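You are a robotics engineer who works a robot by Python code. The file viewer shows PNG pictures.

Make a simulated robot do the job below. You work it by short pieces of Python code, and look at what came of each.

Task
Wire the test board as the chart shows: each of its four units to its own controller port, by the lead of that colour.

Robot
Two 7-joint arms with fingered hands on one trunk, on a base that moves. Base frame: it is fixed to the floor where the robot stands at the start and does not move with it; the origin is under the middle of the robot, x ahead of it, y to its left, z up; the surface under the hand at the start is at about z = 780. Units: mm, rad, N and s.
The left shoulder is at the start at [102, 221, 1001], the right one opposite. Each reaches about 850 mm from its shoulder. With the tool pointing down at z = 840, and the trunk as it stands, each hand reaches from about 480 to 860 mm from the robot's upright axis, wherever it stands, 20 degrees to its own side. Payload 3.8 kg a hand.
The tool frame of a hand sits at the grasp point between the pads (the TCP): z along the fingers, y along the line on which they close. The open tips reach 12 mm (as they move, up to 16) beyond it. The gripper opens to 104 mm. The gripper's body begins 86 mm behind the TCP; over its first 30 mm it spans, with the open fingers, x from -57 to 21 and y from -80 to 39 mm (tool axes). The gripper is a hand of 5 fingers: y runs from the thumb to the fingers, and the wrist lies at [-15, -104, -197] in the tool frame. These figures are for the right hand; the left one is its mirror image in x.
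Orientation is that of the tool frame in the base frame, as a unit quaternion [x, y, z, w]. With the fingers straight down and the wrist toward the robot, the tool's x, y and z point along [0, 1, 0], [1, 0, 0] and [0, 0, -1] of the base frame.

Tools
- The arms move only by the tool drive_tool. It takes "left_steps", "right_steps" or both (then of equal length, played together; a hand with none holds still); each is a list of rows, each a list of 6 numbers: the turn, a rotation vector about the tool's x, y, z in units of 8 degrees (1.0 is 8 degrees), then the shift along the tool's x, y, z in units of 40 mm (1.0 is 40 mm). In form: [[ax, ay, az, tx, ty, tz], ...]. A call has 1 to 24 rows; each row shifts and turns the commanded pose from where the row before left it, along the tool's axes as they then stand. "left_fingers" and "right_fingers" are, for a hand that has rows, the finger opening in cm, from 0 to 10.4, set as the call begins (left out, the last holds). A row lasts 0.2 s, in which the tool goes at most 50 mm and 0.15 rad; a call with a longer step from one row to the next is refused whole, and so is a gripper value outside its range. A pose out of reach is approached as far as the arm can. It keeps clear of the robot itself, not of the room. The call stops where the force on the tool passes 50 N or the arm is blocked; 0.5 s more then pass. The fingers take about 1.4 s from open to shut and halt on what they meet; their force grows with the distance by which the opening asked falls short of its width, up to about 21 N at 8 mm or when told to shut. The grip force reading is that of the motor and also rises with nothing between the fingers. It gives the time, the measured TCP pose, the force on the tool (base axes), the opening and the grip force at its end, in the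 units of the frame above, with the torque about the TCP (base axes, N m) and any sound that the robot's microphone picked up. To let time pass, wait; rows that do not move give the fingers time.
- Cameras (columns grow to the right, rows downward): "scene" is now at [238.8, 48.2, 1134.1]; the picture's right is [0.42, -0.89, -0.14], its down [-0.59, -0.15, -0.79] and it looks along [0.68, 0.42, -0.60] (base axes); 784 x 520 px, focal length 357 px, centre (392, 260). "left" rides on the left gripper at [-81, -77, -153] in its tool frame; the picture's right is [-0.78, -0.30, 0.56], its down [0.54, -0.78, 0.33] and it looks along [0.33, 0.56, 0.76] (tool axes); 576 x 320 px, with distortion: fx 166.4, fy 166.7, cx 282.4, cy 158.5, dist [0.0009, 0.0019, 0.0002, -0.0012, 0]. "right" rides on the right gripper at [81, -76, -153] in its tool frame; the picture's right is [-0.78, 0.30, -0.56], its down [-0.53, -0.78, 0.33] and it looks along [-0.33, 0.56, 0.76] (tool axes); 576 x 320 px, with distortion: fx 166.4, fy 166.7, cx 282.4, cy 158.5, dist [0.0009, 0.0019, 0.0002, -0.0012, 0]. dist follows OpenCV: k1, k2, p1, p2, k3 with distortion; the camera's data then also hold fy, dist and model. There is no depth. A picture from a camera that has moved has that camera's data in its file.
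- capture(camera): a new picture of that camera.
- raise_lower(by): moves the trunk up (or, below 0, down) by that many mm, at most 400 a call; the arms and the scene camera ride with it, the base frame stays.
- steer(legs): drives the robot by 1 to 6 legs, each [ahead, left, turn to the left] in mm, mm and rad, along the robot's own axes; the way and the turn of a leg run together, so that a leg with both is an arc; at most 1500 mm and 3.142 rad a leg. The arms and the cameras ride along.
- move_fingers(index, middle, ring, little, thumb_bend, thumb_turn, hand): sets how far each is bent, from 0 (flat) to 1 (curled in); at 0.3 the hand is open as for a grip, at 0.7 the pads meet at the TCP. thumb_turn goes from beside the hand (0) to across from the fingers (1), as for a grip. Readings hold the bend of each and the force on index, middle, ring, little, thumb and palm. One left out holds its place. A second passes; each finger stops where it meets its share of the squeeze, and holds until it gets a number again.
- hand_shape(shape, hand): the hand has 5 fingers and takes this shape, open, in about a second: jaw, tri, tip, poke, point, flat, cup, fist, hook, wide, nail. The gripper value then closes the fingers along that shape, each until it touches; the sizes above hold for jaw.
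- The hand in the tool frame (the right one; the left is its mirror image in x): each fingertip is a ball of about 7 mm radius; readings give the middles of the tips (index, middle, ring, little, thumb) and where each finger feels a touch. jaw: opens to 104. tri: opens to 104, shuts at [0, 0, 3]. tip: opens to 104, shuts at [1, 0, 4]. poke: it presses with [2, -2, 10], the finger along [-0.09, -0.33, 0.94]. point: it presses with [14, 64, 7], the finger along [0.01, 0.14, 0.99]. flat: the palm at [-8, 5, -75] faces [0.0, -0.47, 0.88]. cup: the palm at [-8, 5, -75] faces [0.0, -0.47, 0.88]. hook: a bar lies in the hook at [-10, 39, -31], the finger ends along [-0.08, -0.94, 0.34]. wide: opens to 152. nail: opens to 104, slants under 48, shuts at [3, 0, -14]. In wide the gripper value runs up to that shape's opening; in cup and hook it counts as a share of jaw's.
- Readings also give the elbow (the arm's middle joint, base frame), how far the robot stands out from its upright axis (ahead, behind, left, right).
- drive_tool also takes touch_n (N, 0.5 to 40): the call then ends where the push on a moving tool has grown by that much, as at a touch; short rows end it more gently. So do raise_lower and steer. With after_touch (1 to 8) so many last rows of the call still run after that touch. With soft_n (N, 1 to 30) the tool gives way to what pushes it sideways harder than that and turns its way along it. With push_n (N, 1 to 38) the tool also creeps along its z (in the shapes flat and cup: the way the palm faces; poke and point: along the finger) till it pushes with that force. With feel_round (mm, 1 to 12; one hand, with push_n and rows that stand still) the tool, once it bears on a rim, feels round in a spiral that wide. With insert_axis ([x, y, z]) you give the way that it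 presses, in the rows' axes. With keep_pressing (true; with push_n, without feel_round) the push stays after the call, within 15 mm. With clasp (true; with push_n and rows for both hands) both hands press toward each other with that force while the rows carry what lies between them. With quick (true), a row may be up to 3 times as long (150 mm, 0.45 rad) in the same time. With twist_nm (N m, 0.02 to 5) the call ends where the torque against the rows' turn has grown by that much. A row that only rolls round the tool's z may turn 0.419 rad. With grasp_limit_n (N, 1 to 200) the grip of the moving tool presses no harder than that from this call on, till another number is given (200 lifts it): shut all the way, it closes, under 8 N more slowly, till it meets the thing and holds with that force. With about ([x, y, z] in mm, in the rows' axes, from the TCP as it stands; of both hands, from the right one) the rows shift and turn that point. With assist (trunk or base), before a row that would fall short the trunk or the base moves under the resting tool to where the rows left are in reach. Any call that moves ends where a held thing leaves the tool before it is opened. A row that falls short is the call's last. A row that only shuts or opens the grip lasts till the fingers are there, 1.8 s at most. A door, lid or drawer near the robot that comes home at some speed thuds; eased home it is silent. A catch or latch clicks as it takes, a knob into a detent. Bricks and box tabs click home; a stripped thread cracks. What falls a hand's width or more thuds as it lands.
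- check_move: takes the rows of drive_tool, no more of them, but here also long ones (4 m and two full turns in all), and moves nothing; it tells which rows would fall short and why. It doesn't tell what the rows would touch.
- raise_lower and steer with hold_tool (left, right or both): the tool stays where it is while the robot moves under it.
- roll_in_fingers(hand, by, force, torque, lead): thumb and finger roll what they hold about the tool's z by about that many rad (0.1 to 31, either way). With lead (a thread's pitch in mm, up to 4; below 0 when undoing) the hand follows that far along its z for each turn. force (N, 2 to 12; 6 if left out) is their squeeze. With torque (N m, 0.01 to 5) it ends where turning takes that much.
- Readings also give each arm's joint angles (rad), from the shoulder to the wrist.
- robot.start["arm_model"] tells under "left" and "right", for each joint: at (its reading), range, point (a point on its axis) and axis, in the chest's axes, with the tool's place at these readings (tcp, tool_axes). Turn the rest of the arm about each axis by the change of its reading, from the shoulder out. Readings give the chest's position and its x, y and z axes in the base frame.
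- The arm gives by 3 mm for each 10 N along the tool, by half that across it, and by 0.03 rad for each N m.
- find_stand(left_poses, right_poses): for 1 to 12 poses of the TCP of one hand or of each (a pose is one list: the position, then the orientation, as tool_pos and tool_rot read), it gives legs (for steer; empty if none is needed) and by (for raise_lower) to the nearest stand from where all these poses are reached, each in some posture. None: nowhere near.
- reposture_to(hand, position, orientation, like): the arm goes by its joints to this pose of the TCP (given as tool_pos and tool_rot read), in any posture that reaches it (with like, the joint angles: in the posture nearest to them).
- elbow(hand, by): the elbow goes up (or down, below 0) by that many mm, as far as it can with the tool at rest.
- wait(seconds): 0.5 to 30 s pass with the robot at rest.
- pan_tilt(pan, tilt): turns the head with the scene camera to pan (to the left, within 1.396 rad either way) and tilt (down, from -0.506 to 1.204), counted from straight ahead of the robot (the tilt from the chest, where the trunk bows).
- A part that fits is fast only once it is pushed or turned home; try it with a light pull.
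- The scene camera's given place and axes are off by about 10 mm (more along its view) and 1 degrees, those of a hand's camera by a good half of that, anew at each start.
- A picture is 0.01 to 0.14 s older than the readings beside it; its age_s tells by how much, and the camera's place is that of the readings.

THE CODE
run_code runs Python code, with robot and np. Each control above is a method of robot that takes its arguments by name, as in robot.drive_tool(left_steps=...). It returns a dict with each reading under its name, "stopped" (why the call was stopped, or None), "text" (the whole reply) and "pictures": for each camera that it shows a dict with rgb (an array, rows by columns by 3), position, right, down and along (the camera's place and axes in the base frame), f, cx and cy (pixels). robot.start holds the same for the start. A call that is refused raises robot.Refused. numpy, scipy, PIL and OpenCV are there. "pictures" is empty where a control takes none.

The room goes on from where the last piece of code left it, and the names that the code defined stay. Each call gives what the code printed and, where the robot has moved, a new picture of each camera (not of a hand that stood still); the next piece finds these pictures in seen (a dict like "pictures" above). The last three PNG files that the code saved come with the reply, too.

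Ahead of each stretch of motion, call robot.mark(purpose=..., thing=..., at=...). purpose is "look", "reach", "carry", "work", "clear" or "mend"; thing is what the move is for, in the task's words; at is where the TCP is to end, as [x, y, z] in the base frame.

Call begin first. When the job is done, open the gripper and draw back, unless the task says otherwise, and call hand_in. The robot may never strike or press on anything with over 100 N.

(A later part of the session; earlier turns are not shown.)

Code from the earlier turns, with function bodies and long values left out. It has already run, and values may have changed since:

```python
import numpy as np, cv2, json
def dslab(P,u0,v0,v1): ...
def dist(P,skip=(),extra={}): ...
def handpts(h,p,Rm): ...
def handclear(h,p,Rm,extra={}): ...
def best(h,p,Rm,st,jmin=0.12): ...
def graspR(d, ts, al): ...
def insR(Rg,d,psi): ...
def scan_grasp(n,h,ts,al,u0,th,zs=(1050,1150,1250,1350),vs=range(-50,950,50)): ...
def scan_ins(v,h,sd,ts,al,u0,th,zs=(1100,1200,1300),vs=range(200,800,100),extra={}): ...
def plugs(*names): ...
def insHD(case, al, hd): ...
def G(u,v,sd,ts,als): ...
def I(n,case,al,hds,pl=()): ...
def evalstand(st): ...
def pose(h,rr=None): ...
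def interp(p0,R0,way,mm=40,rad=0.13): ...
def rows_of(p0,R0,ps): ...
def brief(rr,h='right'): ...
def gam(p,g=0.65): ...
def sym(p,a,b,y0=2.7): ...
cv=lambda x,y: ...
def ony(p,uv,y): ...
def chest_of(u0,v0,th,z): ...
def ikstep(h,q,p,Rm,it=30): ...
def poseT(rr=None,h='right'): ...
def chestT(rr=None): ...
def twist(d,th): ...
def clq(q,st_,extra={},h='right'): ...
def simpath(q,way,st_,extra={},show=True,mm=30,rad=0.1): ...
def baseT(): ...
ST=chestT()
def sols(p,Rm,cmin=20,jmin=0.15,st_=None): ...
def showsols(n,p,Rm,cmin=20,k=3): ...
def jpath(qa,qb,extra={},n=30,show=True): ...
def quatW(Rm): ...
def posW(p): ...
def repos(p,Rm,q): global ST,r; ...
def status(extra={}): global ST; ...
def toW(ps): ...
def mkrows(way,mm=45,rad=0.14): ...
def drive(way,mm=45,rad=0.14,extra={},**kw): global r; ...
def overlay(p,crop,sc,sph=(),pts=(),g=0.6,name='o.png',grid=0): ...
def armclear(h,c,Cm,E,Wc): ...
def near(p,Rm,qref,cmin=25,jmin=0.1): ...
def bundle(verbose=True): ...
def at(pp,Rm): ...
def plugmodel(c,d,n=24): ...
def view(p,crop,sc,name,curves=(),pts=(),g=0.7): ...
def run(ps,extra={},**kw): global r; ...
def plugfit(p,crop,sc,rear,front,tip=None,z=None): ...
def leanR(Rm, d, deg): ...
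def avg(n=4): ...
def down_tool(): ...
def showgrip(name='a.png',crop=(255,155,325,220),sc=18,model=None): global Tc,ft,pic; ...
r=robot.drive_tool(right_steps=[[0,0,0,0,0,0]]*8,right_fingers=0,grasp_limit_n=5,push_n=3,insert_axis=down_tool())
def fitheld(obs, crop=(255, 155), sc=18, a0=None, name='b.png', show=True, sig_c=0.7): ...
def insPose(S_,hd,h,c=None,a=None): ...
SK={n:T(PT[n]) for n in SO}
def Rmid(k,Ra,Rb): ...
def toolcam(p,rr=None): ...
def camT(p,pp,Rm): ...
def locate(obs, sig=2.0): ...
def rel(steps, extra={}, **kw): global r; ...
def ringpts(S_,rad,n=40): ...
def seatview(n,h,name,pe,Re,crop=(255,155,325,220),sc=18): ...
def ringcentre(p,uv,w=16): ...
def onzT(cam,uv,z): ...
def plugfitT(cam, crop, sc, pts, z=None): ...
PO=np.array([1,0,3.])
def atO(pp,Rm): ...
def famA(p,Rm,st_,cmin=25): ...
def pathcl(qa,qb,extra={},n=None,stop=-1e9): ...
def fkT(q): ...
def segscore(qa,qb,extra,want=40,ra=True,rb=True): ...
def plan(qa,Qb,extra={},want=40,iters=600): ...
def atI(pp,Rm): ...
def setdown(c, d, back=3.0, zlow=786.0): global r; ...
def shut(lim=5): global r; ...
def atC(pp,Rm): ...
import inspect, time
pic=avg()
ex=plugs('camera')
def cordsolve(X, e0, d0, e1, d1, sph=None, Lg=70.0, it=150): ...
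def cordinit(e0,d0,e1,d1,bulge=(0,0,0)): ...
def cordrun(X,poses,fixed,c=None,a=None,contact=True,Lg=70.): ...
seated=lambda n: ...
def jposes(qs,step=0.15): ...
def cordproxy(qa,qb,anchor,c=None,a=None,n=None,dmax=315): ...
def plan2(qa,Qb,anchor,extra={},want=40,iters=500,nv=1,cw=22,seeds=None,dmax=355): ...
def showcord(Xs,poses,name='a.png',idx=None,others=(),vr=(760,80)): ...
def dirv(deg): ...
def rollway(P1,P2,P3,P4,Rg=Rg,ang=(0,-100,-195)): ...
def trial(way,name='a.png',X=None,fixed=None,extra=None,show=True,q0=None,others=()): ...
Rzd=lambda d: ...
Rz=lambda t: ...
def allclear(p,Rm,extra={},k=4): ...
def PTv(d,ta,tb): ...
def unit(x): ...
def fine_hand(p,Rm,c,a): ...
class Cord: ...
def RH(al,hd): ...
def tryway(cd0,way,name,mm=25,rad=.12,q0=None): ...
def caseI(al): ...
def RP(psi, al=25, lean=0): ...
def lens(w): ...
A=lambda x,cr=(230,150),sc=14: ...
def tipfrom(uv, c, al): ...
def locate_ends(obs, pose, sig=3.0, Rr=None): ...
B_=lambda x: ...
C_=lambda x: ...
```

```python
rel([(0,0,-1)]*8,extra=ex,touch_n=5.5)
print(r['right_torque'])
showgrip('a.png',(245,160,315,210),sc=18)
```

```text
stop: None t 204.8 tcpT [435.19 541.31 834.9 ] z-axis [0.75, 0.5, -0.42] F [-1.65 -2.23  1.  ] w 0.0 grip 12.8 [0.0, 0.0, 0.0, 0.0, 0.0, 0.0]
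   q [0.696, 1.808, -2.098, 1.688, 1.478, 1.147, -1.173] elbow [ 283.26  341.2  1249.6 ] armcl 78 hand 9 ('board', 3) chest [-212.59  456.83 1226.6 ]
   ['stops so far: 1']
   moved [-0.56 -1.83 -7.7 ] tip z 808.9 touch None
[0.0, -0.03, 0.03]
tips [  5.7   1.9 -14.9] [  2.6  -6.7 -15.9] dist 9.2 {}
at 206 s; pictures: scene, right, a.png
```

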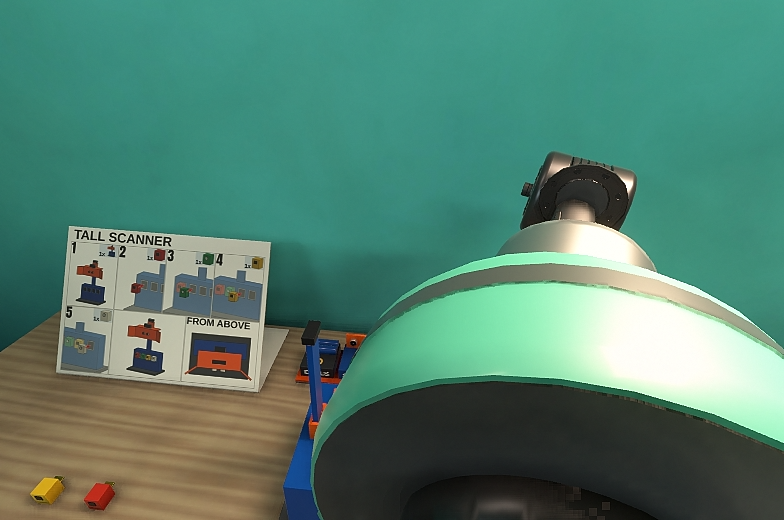

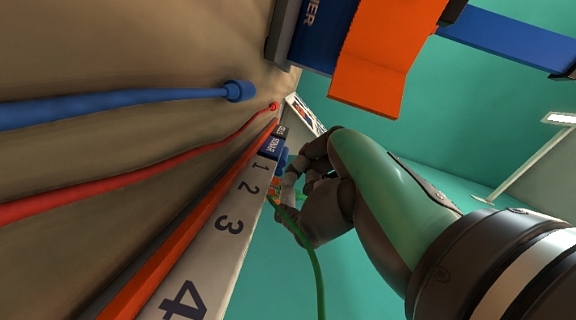

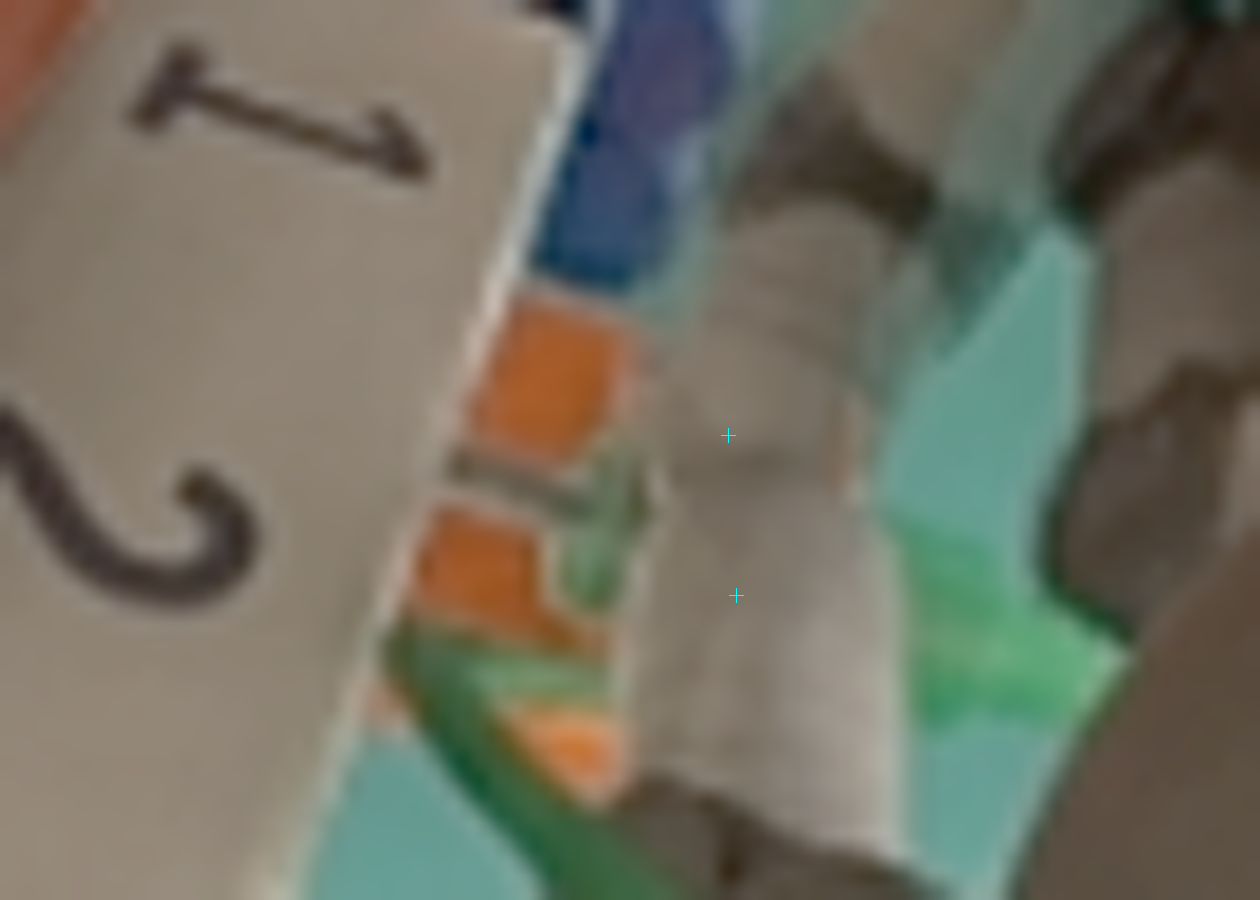

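```python
showgrip('a.png',(250,165,320,215),sc=18)
p0,R0_=poseT();cam=camT(pic,p0,R0_)
view(cam,(200,120,400,320),5,'b.png',g=0.5)
print(r['time_s'])
```

```text
tips [  5.7   1.9 -14.9] [  2.6  -6.7 -15.9] dist 9.2 {}
204.8
at 206 s; pictures: a.png, b.png
```

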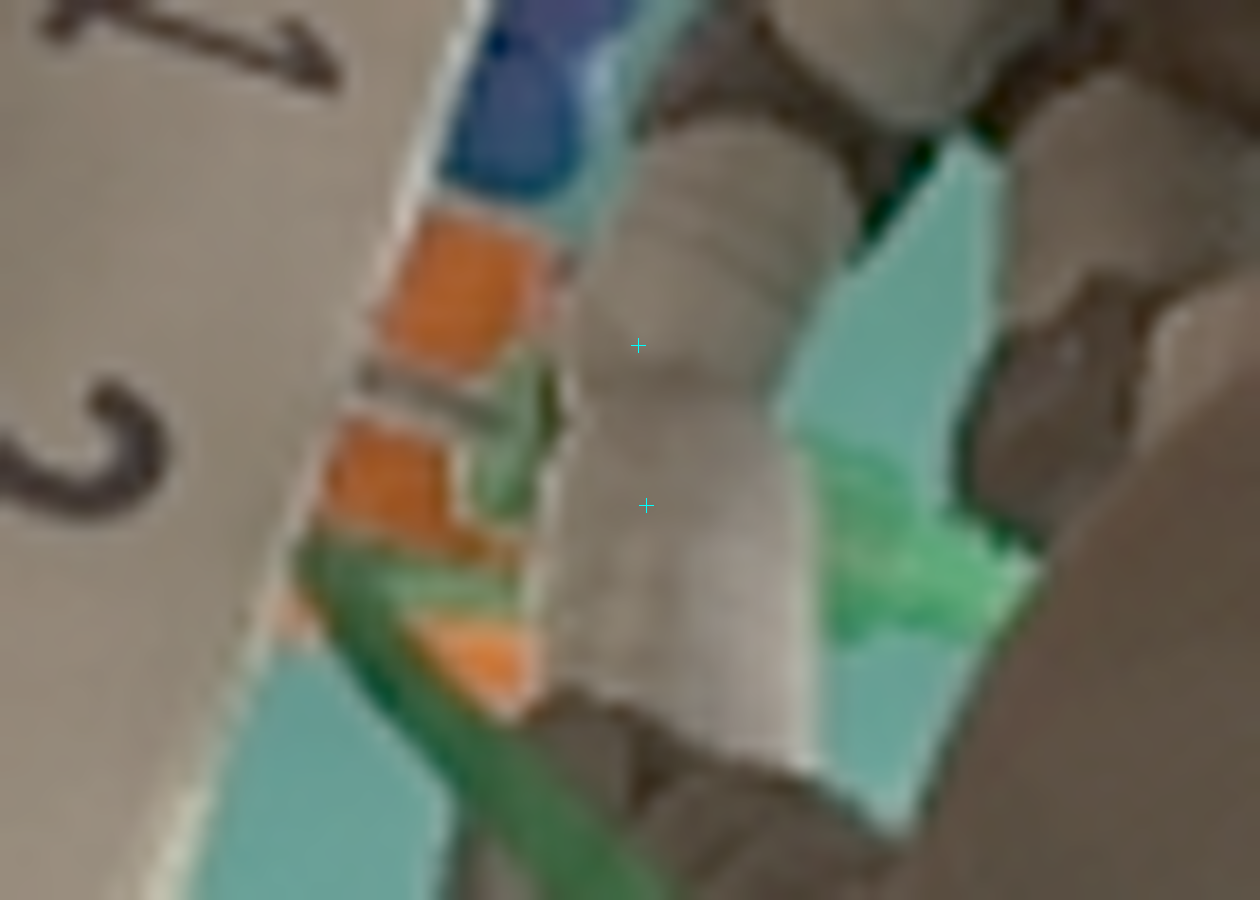

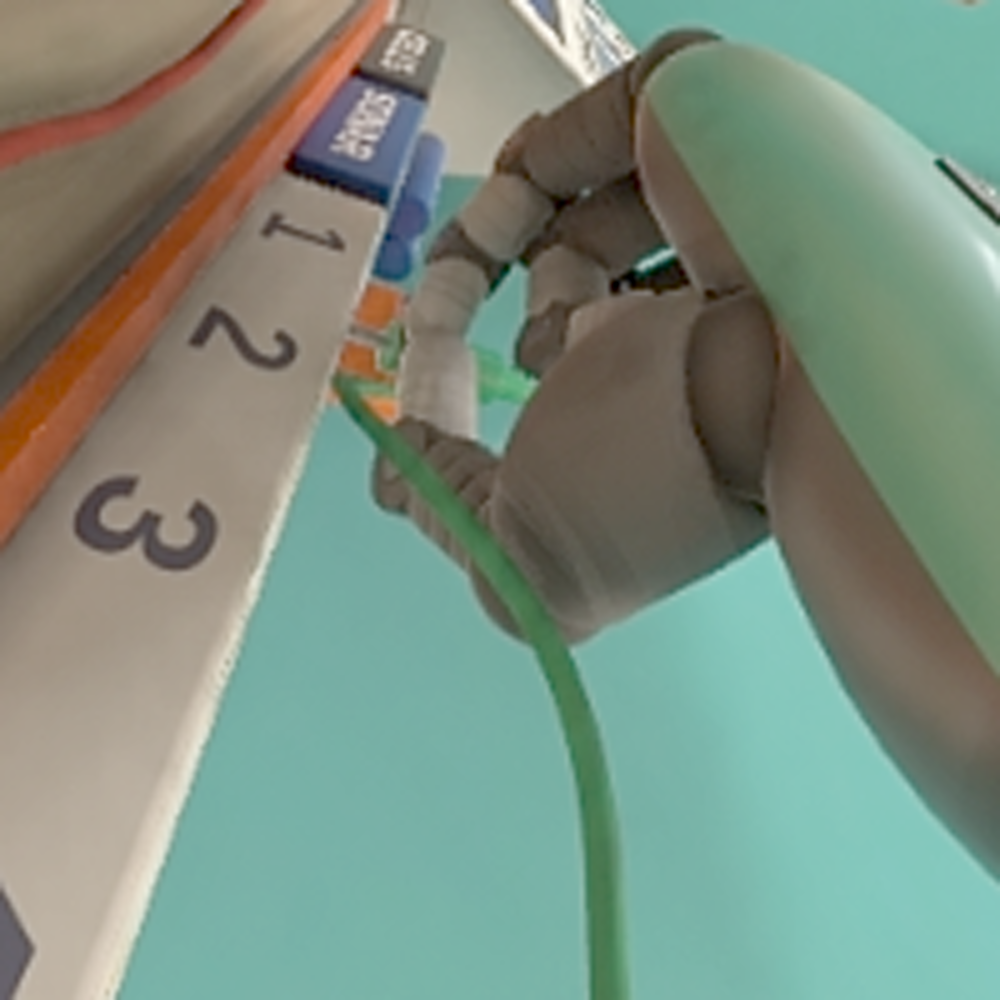

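```python
robot.mark(purpose='mend',thing='green plug standing in port 1, new grip',at=posW(poseT()[0]+[7,5,6]))
rel([(0,0,1),(0,0,2),(0,0,2),(2,1.3,1),(2,1.3,0)],extra=ex,right_fingers=2.2)
showgrip('a.png',(245,150,325,225),sc=15)
```

```text
stop: None t 207.8 tcpT [439.01 545.25 841.5 ] z-axis [0.75, 0.5, -0.42] F [-0.82 -0.04 -0.2 ] w 22.9 grip 0.0 [0.1, 0.0, 0.1, 0.0, 0.1, 0.0]
   q [0.696, 1.829, -2.075, 1.695, 1.466, 1.122, -1.159] elbow [ 280.72  340.17 1255.2 ] armcl 81 hand 15 ('board', 3) chest [-212.1   457.25 1226.6 ]
   ['stops so far: 1']
   moved [3.82 3.94 6.6 ] tip z 815.5 touch None
tips [  2.8  19.3 -14. ] [  1.4 -19.4 -14.6] dist 38.7 {}
at 208 s; pictures: scene, right, a.png
```

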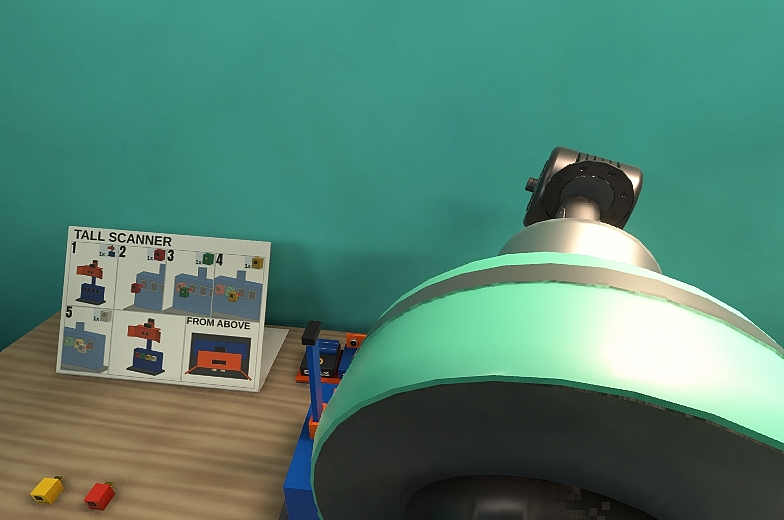

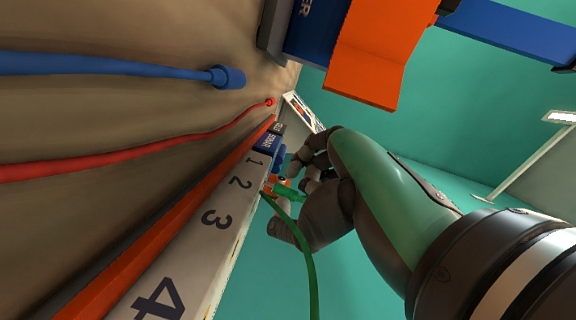

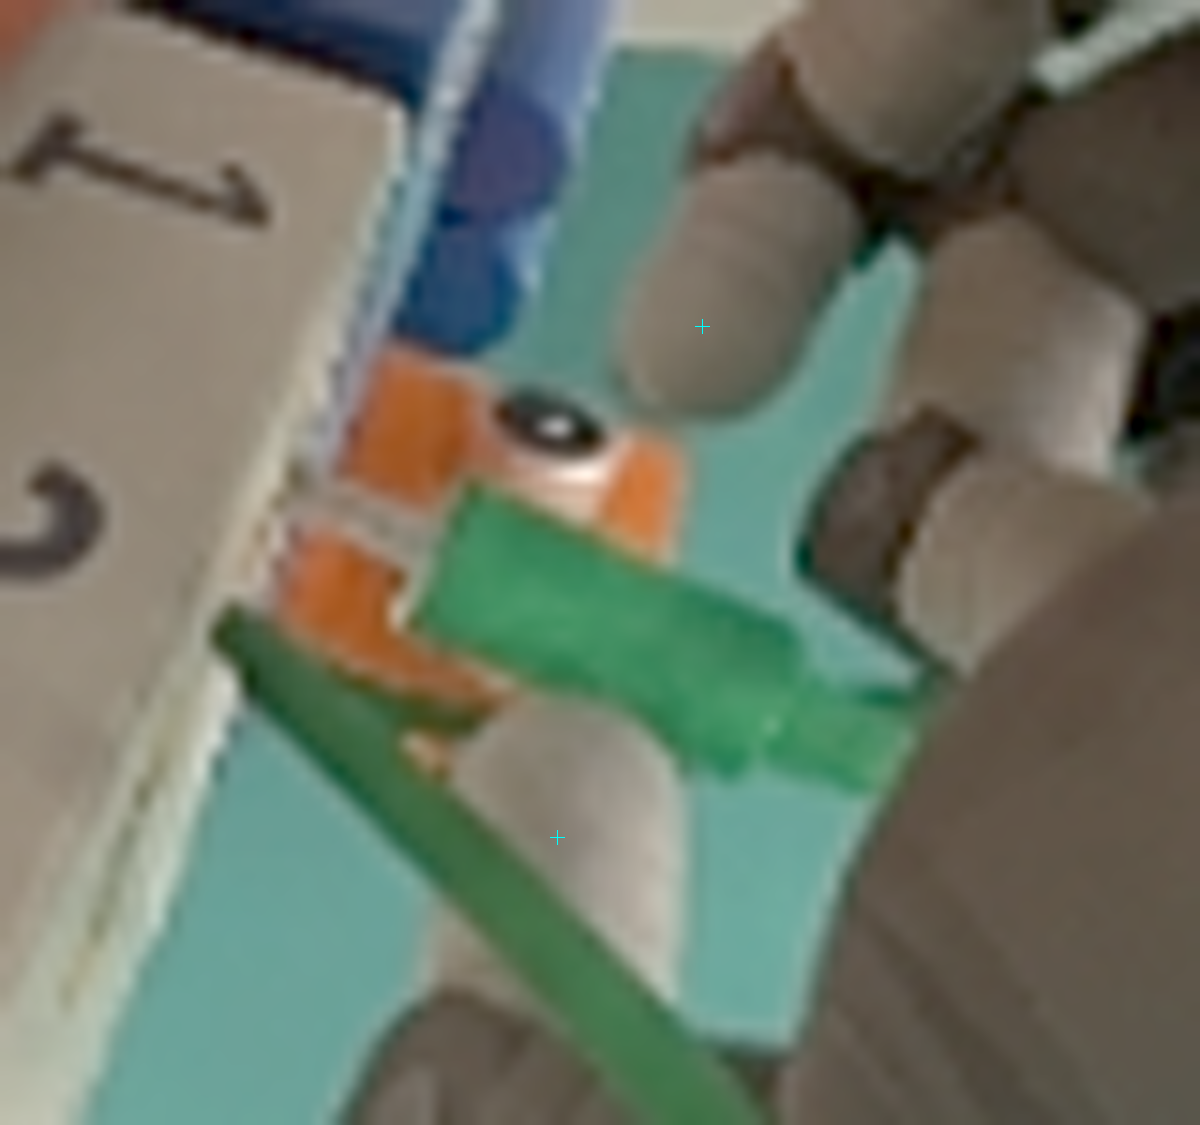

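```python
rel([(2,0.5,1.5),(2,0.5,1.5),(0,0,0)],extra=ex)
showgrip('a.png',(245,150,325,225),sc=15)
r=robot.drive_tool(right_steps=[[0]*6]*5,right_fingers=0,grasp_limit_n=7);status()
showgrip('b.png',(245,150,325,225),sc=15)
```

```text
stop: None t 208.6 tcpT [443.18 547.3  844.2 ] z-axis [0.75, 0.5, -0.42] F [ 0.47  0.32 -0.1 ] w 22.9 grip 0.1 [0.1, 0.1, 0.0, 0.0, 0.0, 0.0]
   q [0.696, 1.834, -2.065, 1.693, 1.459, 1.114, -1.147] elbow [ 284.93  338.23 1255.6 ] armcl 81 hand 17 ('board', 3) chest [-211.99  458.86 1226.6 ]
   ['stops so far: 1']
   moved [4.17 2.04 2.7 ] tip z 818.1 touch None
tips [  2.8  19.3 -14. ] [  1.4 -19.4 -14.6] dist 38.7 {}
stop: None t 210.7 tcpT [443.28 547.28 844.3 ] z-axis [0.75, 0.5, -0.42] F [-0.55 -0.2   0.2 ] w 5.6 grip 7.0 [6.3, 0.0, 0.0, 0.0, 5.8, 0.1]
   q [0.696, 1.834, -2.065, 1.693, 1.459, 1.114, -1.147] elbow [ 284.93  338.23 1255.6 ] armcl 81 hand 17 ('board', 3) chest [-212.09  458.88 1226.6 ]
   ['stops so far: 1']
tips [  4.5   9.3 -12.8] [  3.4 -13.1 -14.9] dist 22.5 {'right_touch': [[4.1, 4.0, -13.1], None, None, None, [1.6, -7.8, -14.2]]}
at 211 s; pictures: scene, right, a.png, b.png
```

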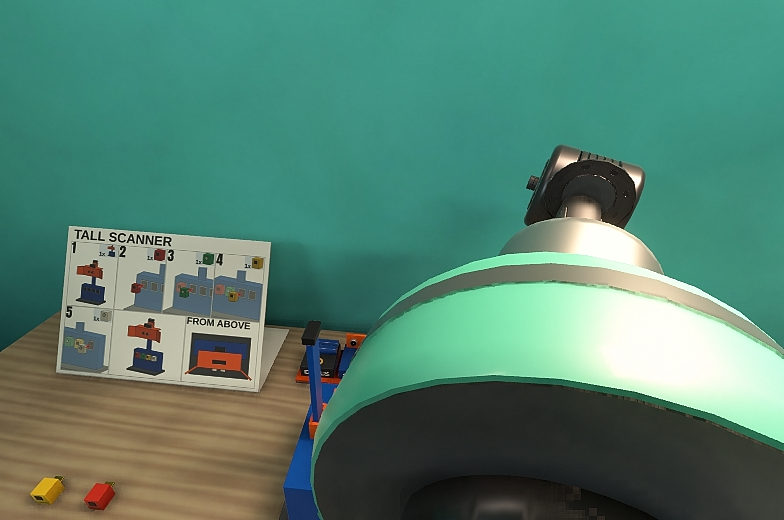

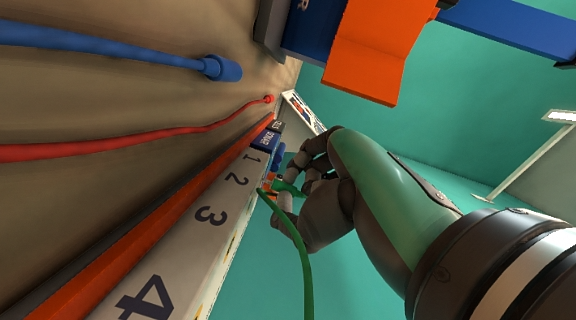

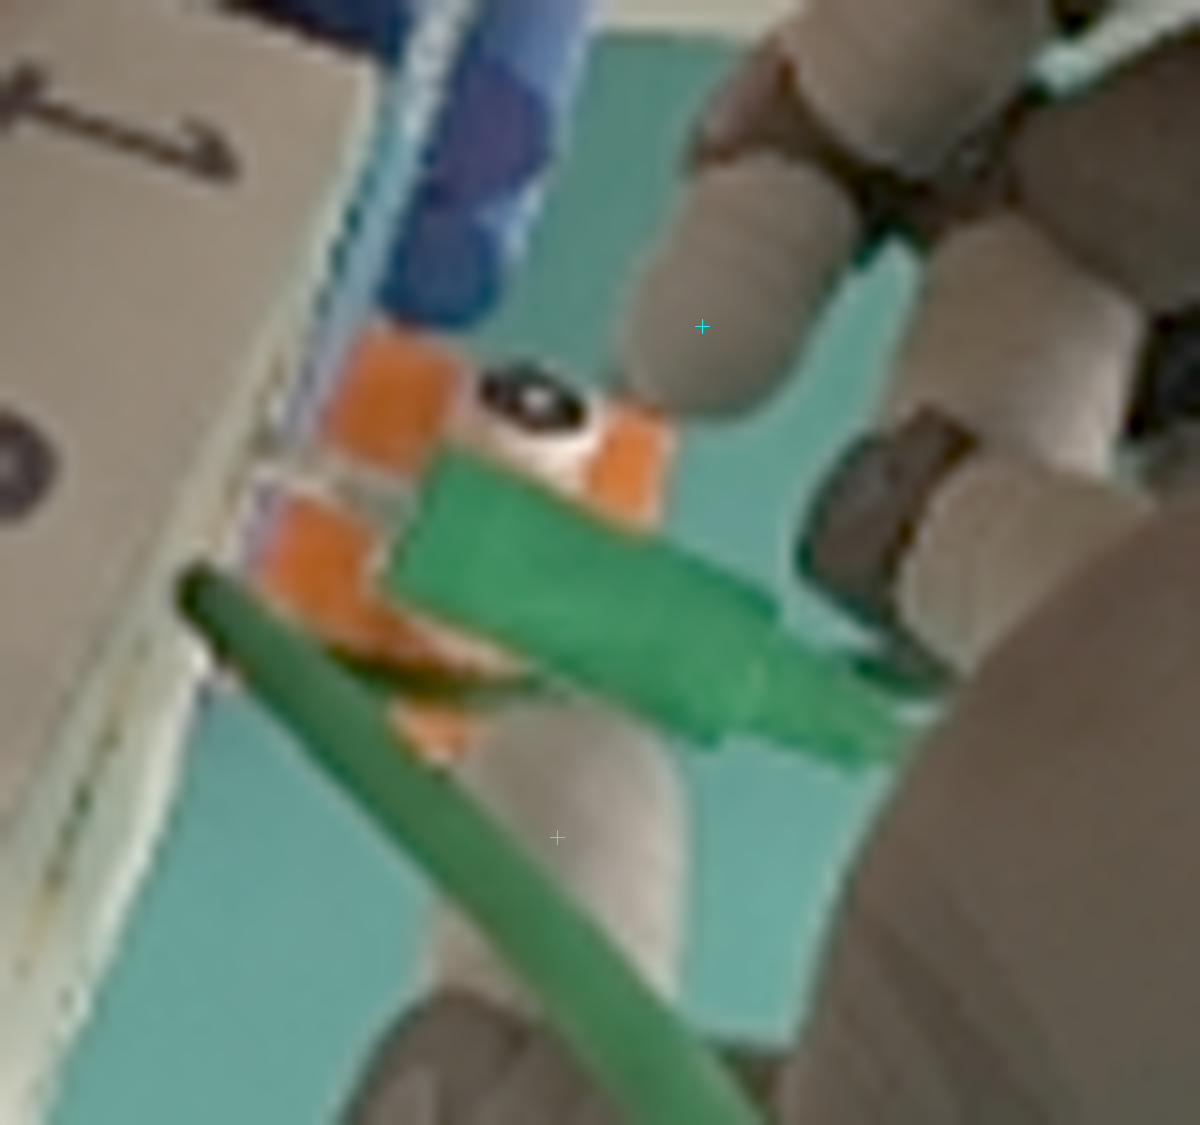

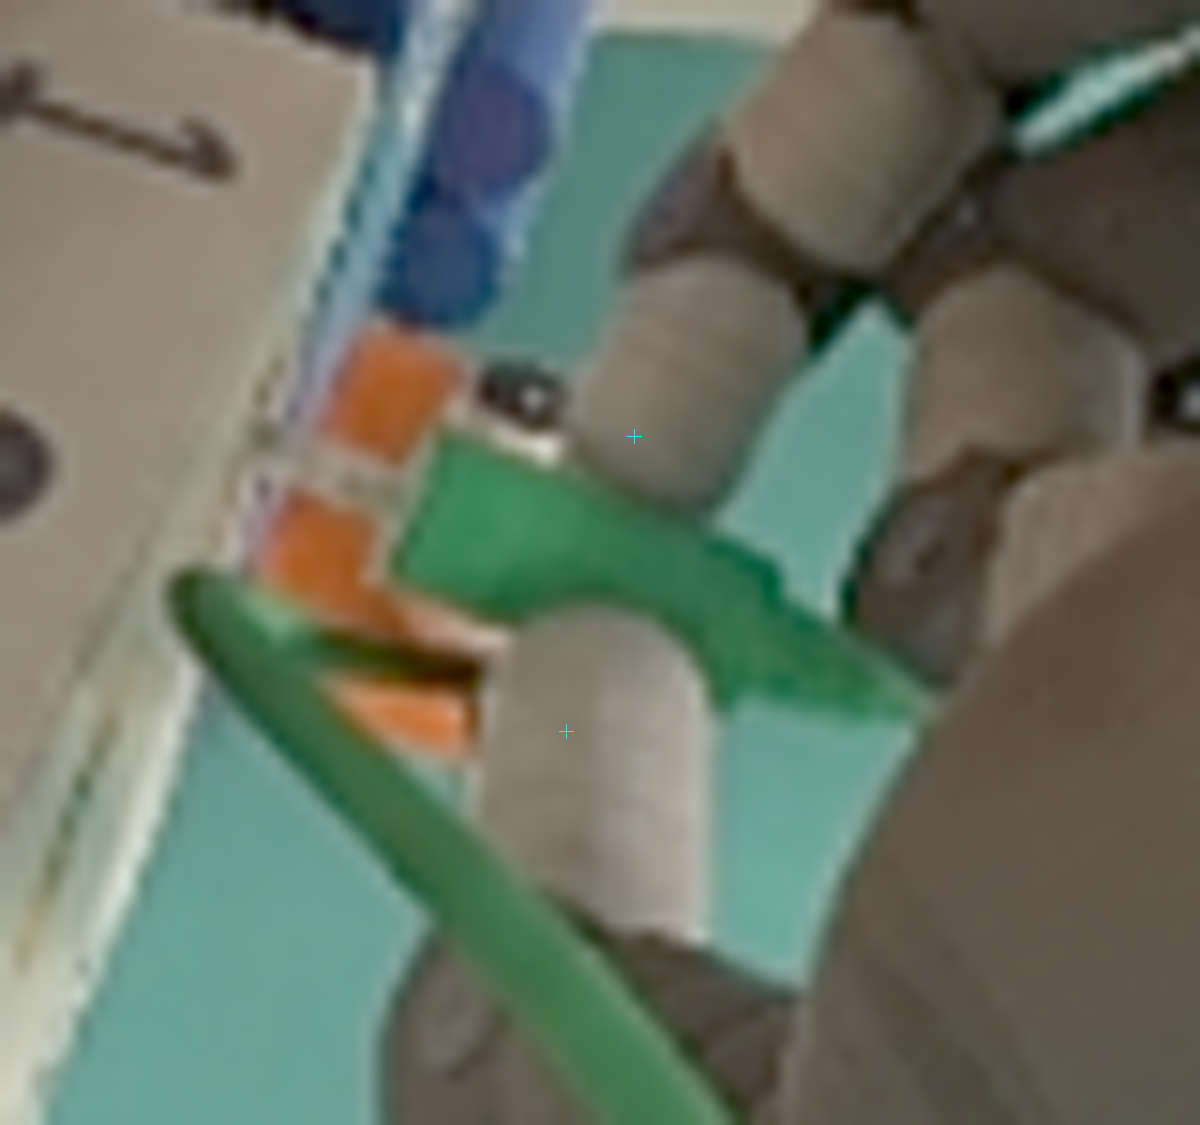

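```python
hc=np.array([5.0,-2,-12.7])
robot.mark(purpose='work',thing='green plug home in port 1',at=posW(poseT()[0]-[0,0,14]))
rel([(0,0,-1.4)]*10+[(0,0,0)]*2,extra=ex,grasp_limit_n=18,touch_n=19)
print(r.get('right_mean force'))
showgrip('a.png',(245,150,325,225),sc=15)
```

```text
stop: None t 213.3 tcpT [442.27 545.74 836.4 ] z-axis [0.76, 0.5, -0.42] F [-3.25 -1.   14.9 ] w 5.7 grip 17.3 [19.3, 0.1, 0.1, 0.0, 18.2, 0.0]
   q [0.693, 1.796, -2.084, 1.66, 1.477, 1.141, -1.148] elbow [ 286.51  342.2  1249.2 ] armcl 74 hand 8 ('board', 3) chest [-214.68  458.67 1225.9 ]
   ['stops so far: 1']
   moved [-1.01 -1.54 -7.9 ] tip z 811.1 touch [[3.7, 4.8, -14.3], None, None, None, [1.0, -6.4, -15.0]]
[-3.02, -0.77, 14.75]
tips [  3.7   8.2 -14.2] [  1.3 -12.2 -15.6] dist 20.6 {'right_touch': [[3.7, 4.8, -14.3], None, None, None, [1.0, -6.4, -15.0]]}
at 213 s; pictures: scene, right, a.png
```

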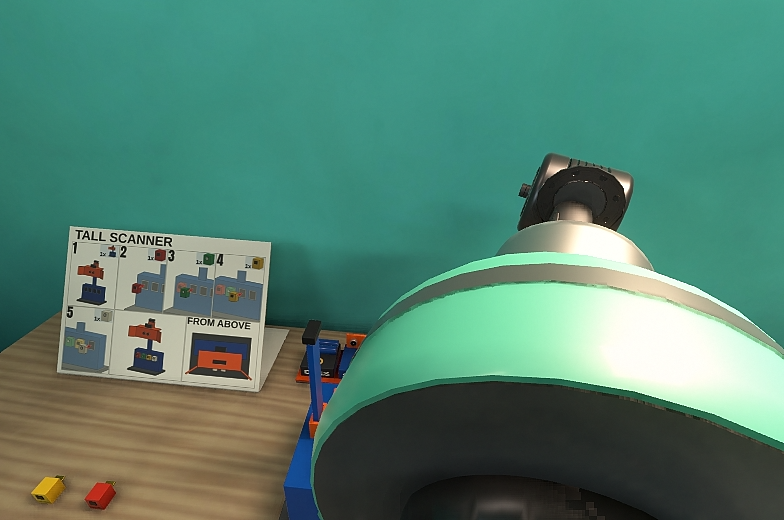

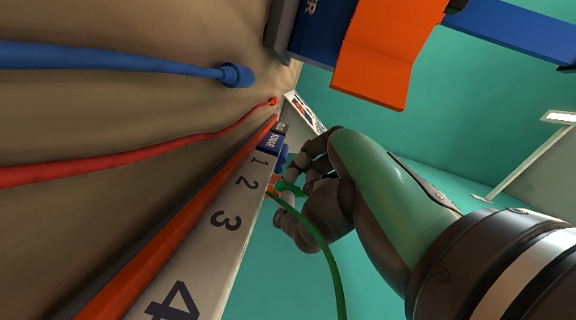

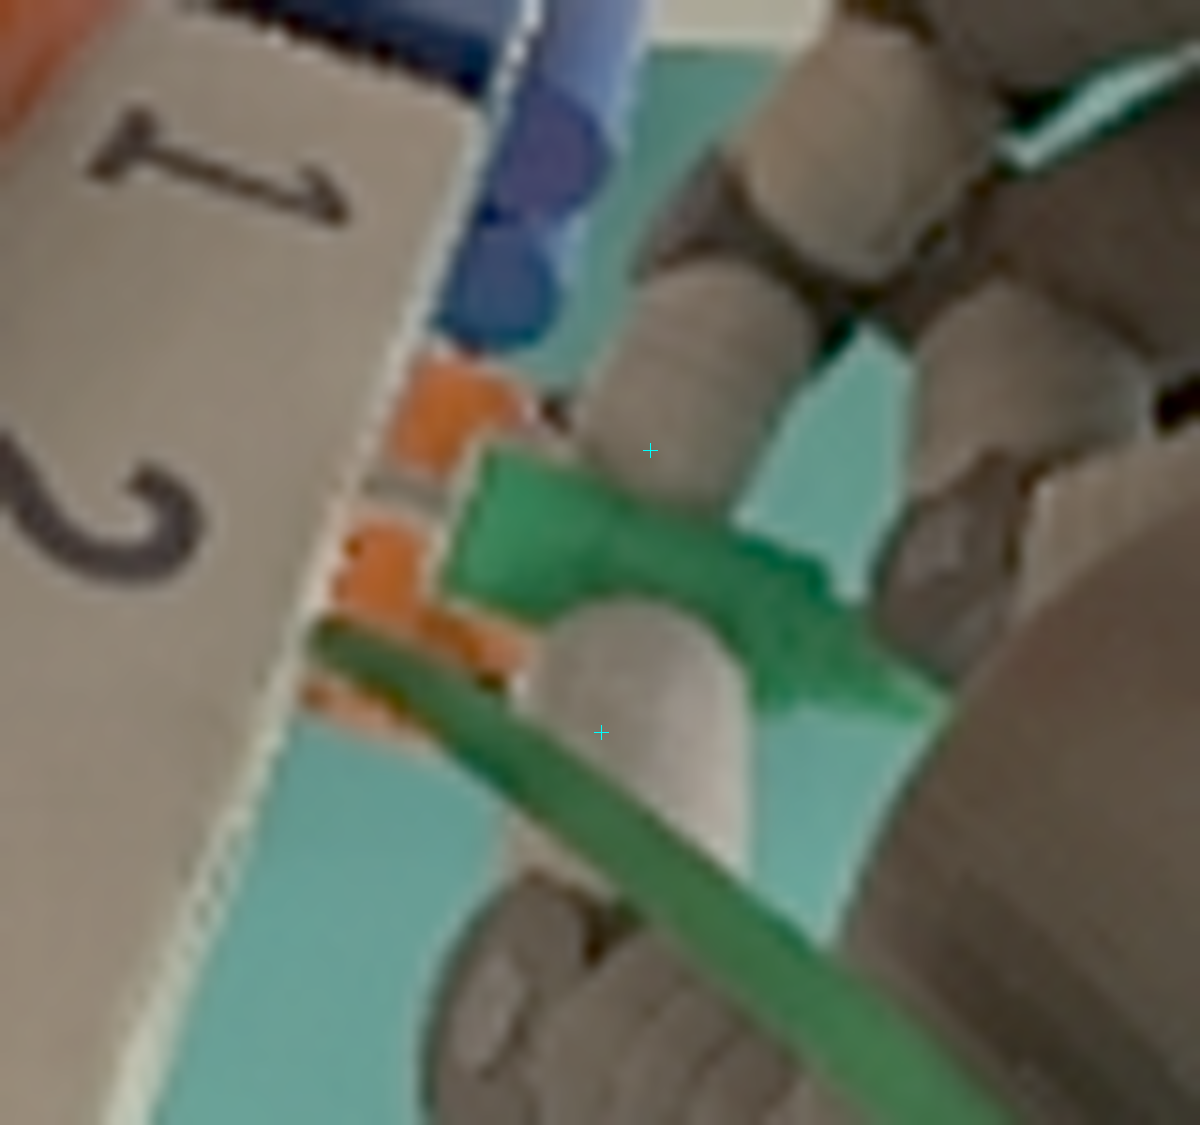

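```python
rel([(-.7,-.2,-.5),(-.7,-.2,-.8)]+[(0,0,-1.2)]*4+[(0,0,0)]*2,extra=ex,touch_n=9)
print(r.get('right_mean force'))
showgrip('a.png',(245,150,325,225),sc=15)
```

```text
stop: None t 215.1 tcpT [441.06 544.25 827.9 ] z-axis [0.76, 0.5, -0.42] F [-2.58 -0.72 14.8 ] w 5.6 grip 17.6 [20.0, 0.1, 0.0, 0.1, 18.8, 0.1]
   q [0.691, 1.768, -2.096, 1.639, 1.492, 1.157, -1.154] elbow [ 285.67  349.39 1241.  ] armcl 68 hand 1 ('board', 3) chest [-214.7   458.57 1225.9 ]
   ['heard: snap', 'stops so far: 1']
   moved [-1.21 -1.5  -8.5 ] tip z 802.6 touch [[3.4, 5.3, -14.6], None, None, None, [0.4, -7.1, -14.5]]
[-3.18, -2.01, 13.66]
tips [  3.7   8.2 -14.2] [  0.  -12.1 -16.6] dist 20.8 {'right_touch': [[3.4, 5.3, -14.6], None, None, None, [0.4, -7.1, -14.5]]}
at 215 s; pictures: scene, right, a.png
```

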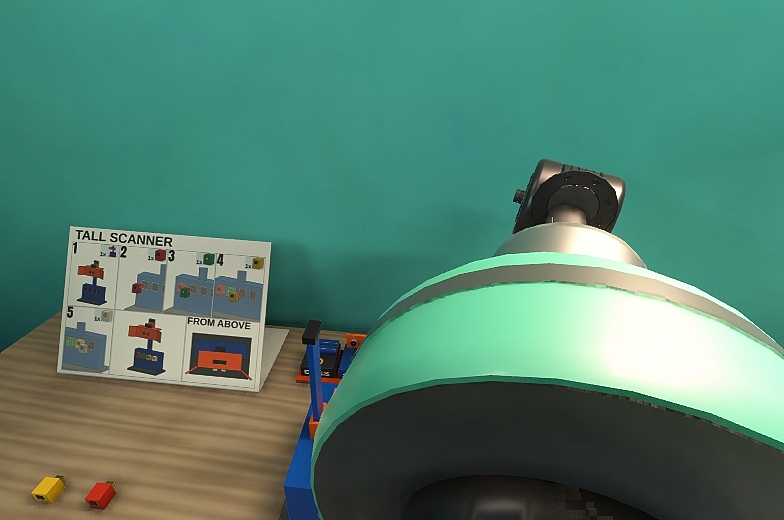

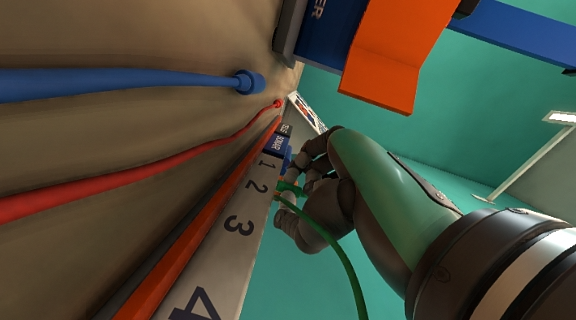

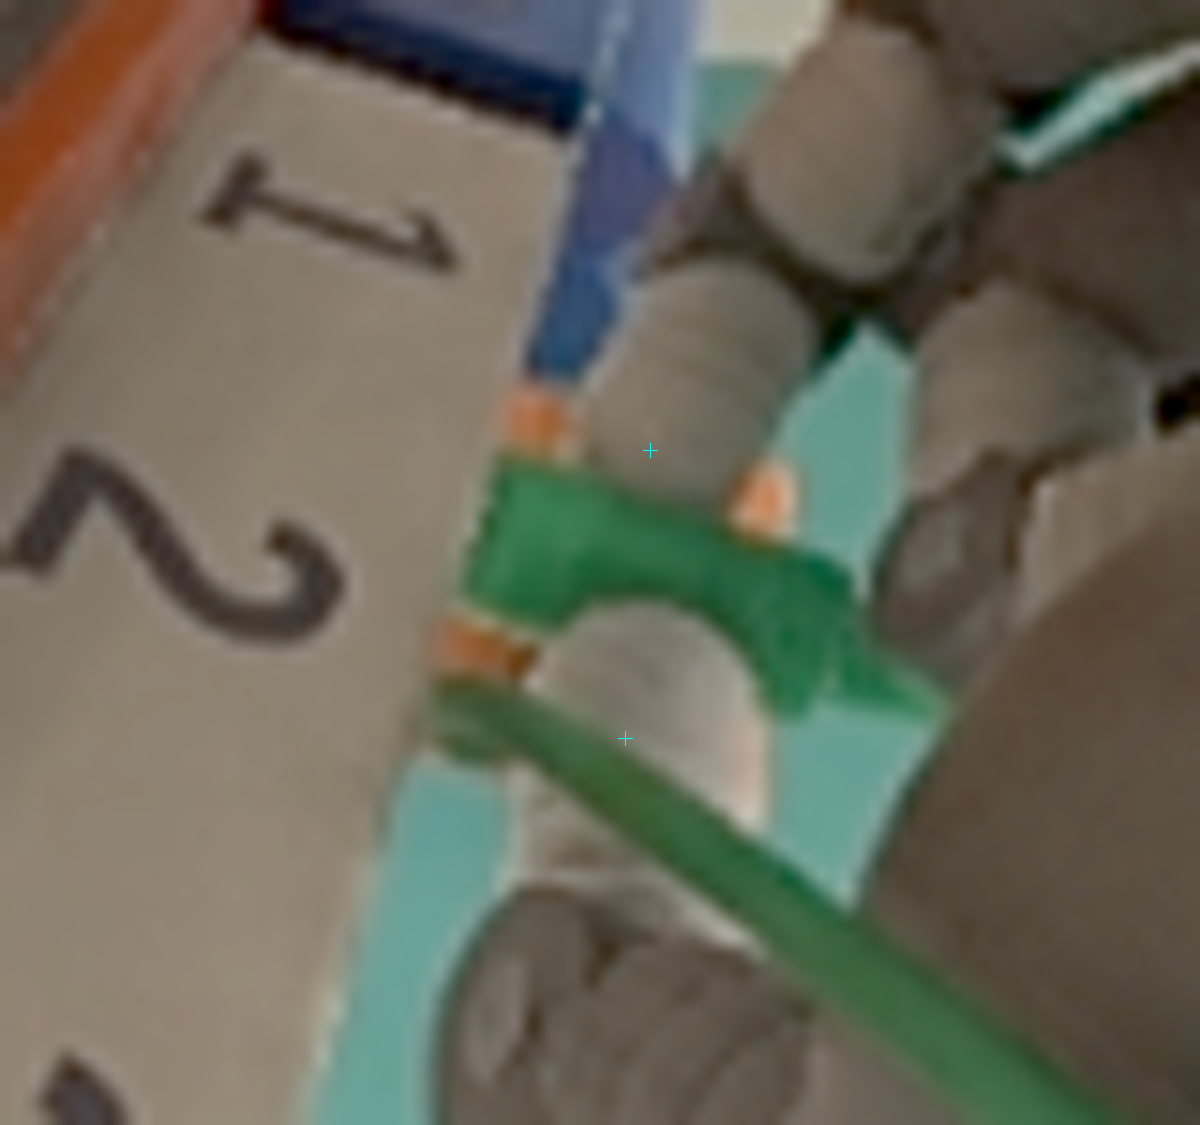

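```python
rel([(0,0,3),(0,0,3),(0,0,2),(0,0,1.5),(0,0,0),(0,0,0),(0,0,0)],extra=ex)
print(r.get('right_mean force'))
showgrip('a.png',(245,150,325,225),sc=15)
```

```text
stop: None t 216.6 tcpT [442.1  544.35 831.  ] z-axis [0.75, 0.5, -0.42] F [-3.75  0.63  0.3 ] w 5.6 grip 18.1 [19.1, 0.1, 0.0, 0.0, 16.5, 0.0]
   q [0.689, 1.789, -2.086, 1.66, 1.482, 1.143, -1.155] elbow [ 284.96  343.62 1247.3 ] armcl 71 hand 4 ('board', 3) chest [-212.07  458.98 1225.9 ]
   ['stops so far: 1']
   moved [1.04 0.1  3.1 ] tip z 805.8 touch [[4.1, 3.9, -14.9], None, None, None, [1.9, -7.5, -15.2]]
[-3.94, -0.63, 0.4]
tips [  3.7   8.2 -14.2] [  2.1 -11.9 -15.8] dist 20.2 {'right_touch': [[4.1, 3.9, -14.9], None, None, None, [1.9, -7.5, -15.2]]}
at 217 s; pictures: scene, a.png
```

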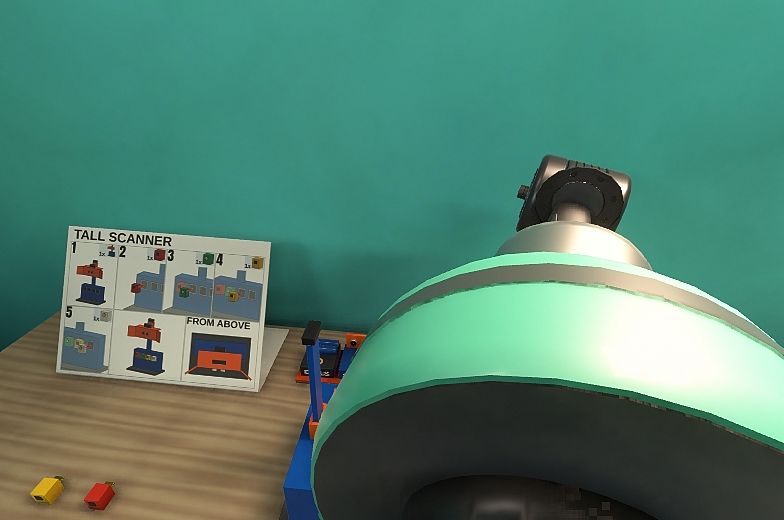

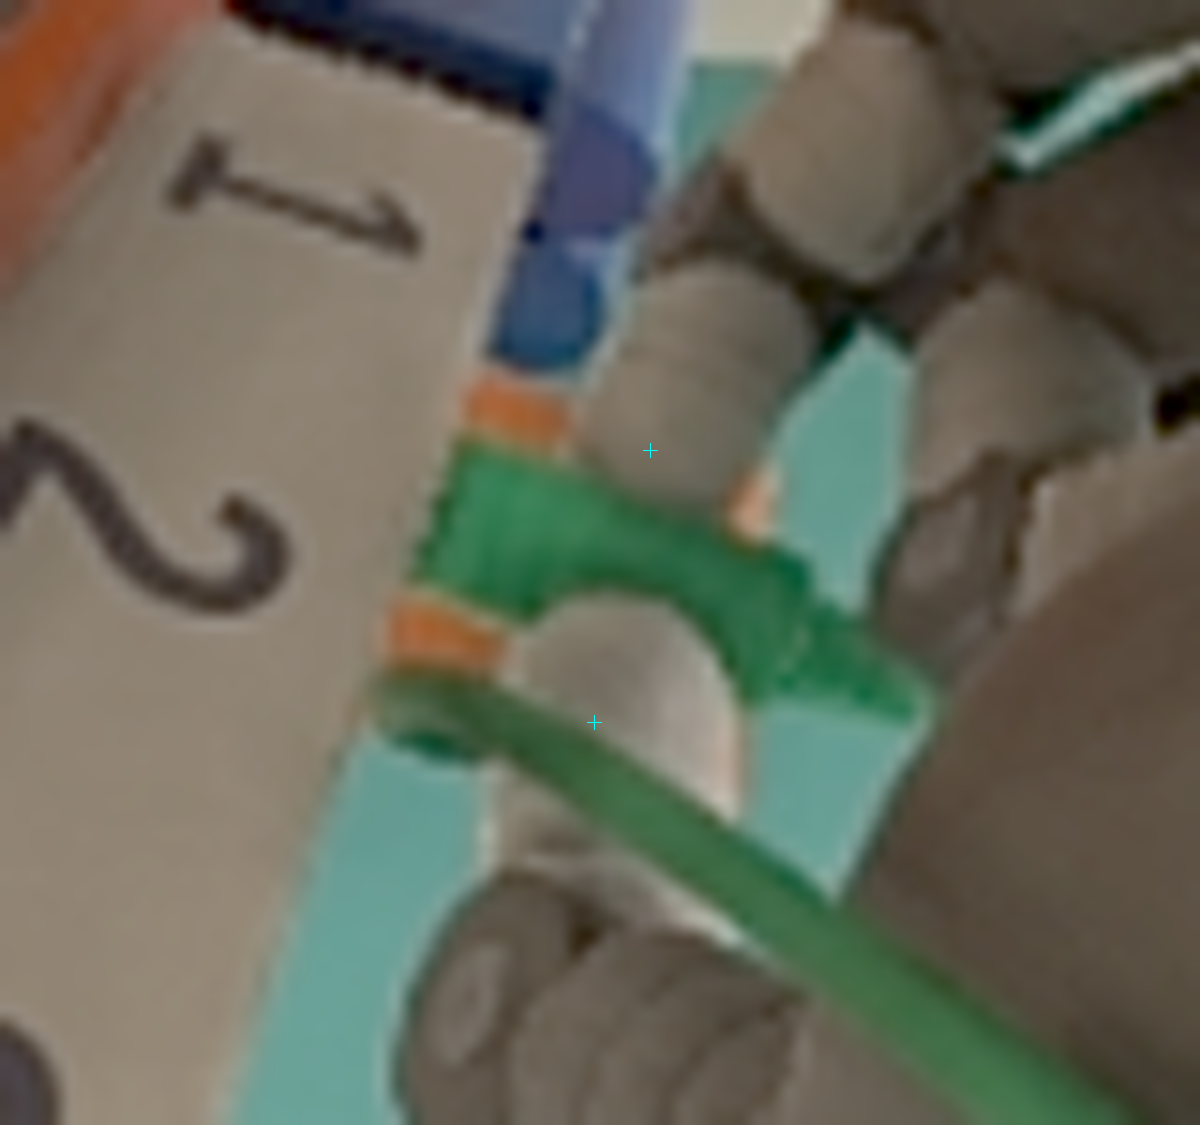

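```python
rel([(-.7,0,1),(-.7,0,1.2),(0,0,0),(0,0,0),(0,0,0)],extra=ex)
print(r.get('right_mean force'))
showgrip('a.png',(245,150,325,225),sc=15)
p0,R0_=poseT();q=np.array(r['right_joint angles'])
ex2=plugs('camera')
out=[(p0+d,R0_) for d in([-5,-4,10],[-10,-9,30],[-14,-16,65])]
simpath(q,out,ST,ex2)
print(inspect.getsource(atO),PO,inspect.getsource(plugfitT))
```

```text
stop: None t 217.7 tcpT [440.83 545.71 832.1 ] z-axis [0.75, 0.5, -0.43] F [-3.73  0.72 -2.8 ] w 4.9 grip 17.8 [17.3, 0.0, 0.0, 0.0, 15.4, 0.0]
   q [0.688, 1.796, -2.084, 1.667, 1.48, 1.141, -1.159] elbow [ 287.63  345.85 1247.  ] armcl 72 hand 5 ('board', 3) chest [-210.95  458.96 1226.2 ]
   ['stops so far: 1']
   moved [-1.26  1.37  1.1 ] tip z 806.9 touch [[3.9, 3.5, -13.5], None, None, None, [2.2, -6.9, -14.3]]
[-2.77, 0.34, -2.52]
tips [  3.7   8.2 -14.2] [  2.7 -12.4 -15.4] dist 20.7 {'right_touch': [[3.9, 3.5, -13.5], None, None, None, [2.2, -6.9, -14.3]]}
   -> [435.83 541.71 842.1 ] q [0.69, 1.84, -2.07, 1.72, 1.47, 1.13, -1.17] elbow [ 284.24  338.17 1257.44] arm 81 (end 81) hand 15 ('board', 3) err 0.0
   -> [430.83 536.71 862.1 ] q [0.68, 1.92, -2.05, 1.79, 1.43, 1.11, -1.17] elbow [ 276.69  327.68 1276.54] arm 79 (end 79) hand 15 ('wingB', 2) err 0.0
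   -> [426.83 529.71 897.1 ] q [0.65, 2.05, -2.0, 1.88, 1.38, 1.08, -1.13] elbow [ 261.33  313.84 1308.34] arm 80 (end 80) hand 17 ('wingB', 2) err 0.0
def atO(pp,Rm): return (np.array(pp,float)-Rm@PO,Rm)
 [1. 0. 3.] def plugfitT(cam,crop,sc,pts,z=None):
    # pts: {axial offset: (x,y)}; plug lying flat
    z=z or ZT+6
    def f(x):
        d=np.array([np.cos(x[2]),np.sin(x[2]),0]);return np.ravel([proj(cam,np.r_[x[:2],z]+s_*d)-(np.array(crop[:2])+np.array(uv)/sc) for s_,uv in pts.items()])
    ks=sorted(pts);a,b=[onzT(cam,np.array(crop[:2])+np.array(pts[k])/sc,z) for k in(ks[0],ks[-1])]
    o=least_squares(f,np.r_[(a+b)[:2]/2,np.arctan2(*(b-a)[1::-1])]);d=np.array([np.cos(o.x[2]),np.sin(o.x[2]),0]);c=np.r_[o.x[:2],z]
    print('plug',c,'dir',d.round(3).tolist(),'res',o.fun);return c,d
at 218 s; pictures: scene, a.png
```

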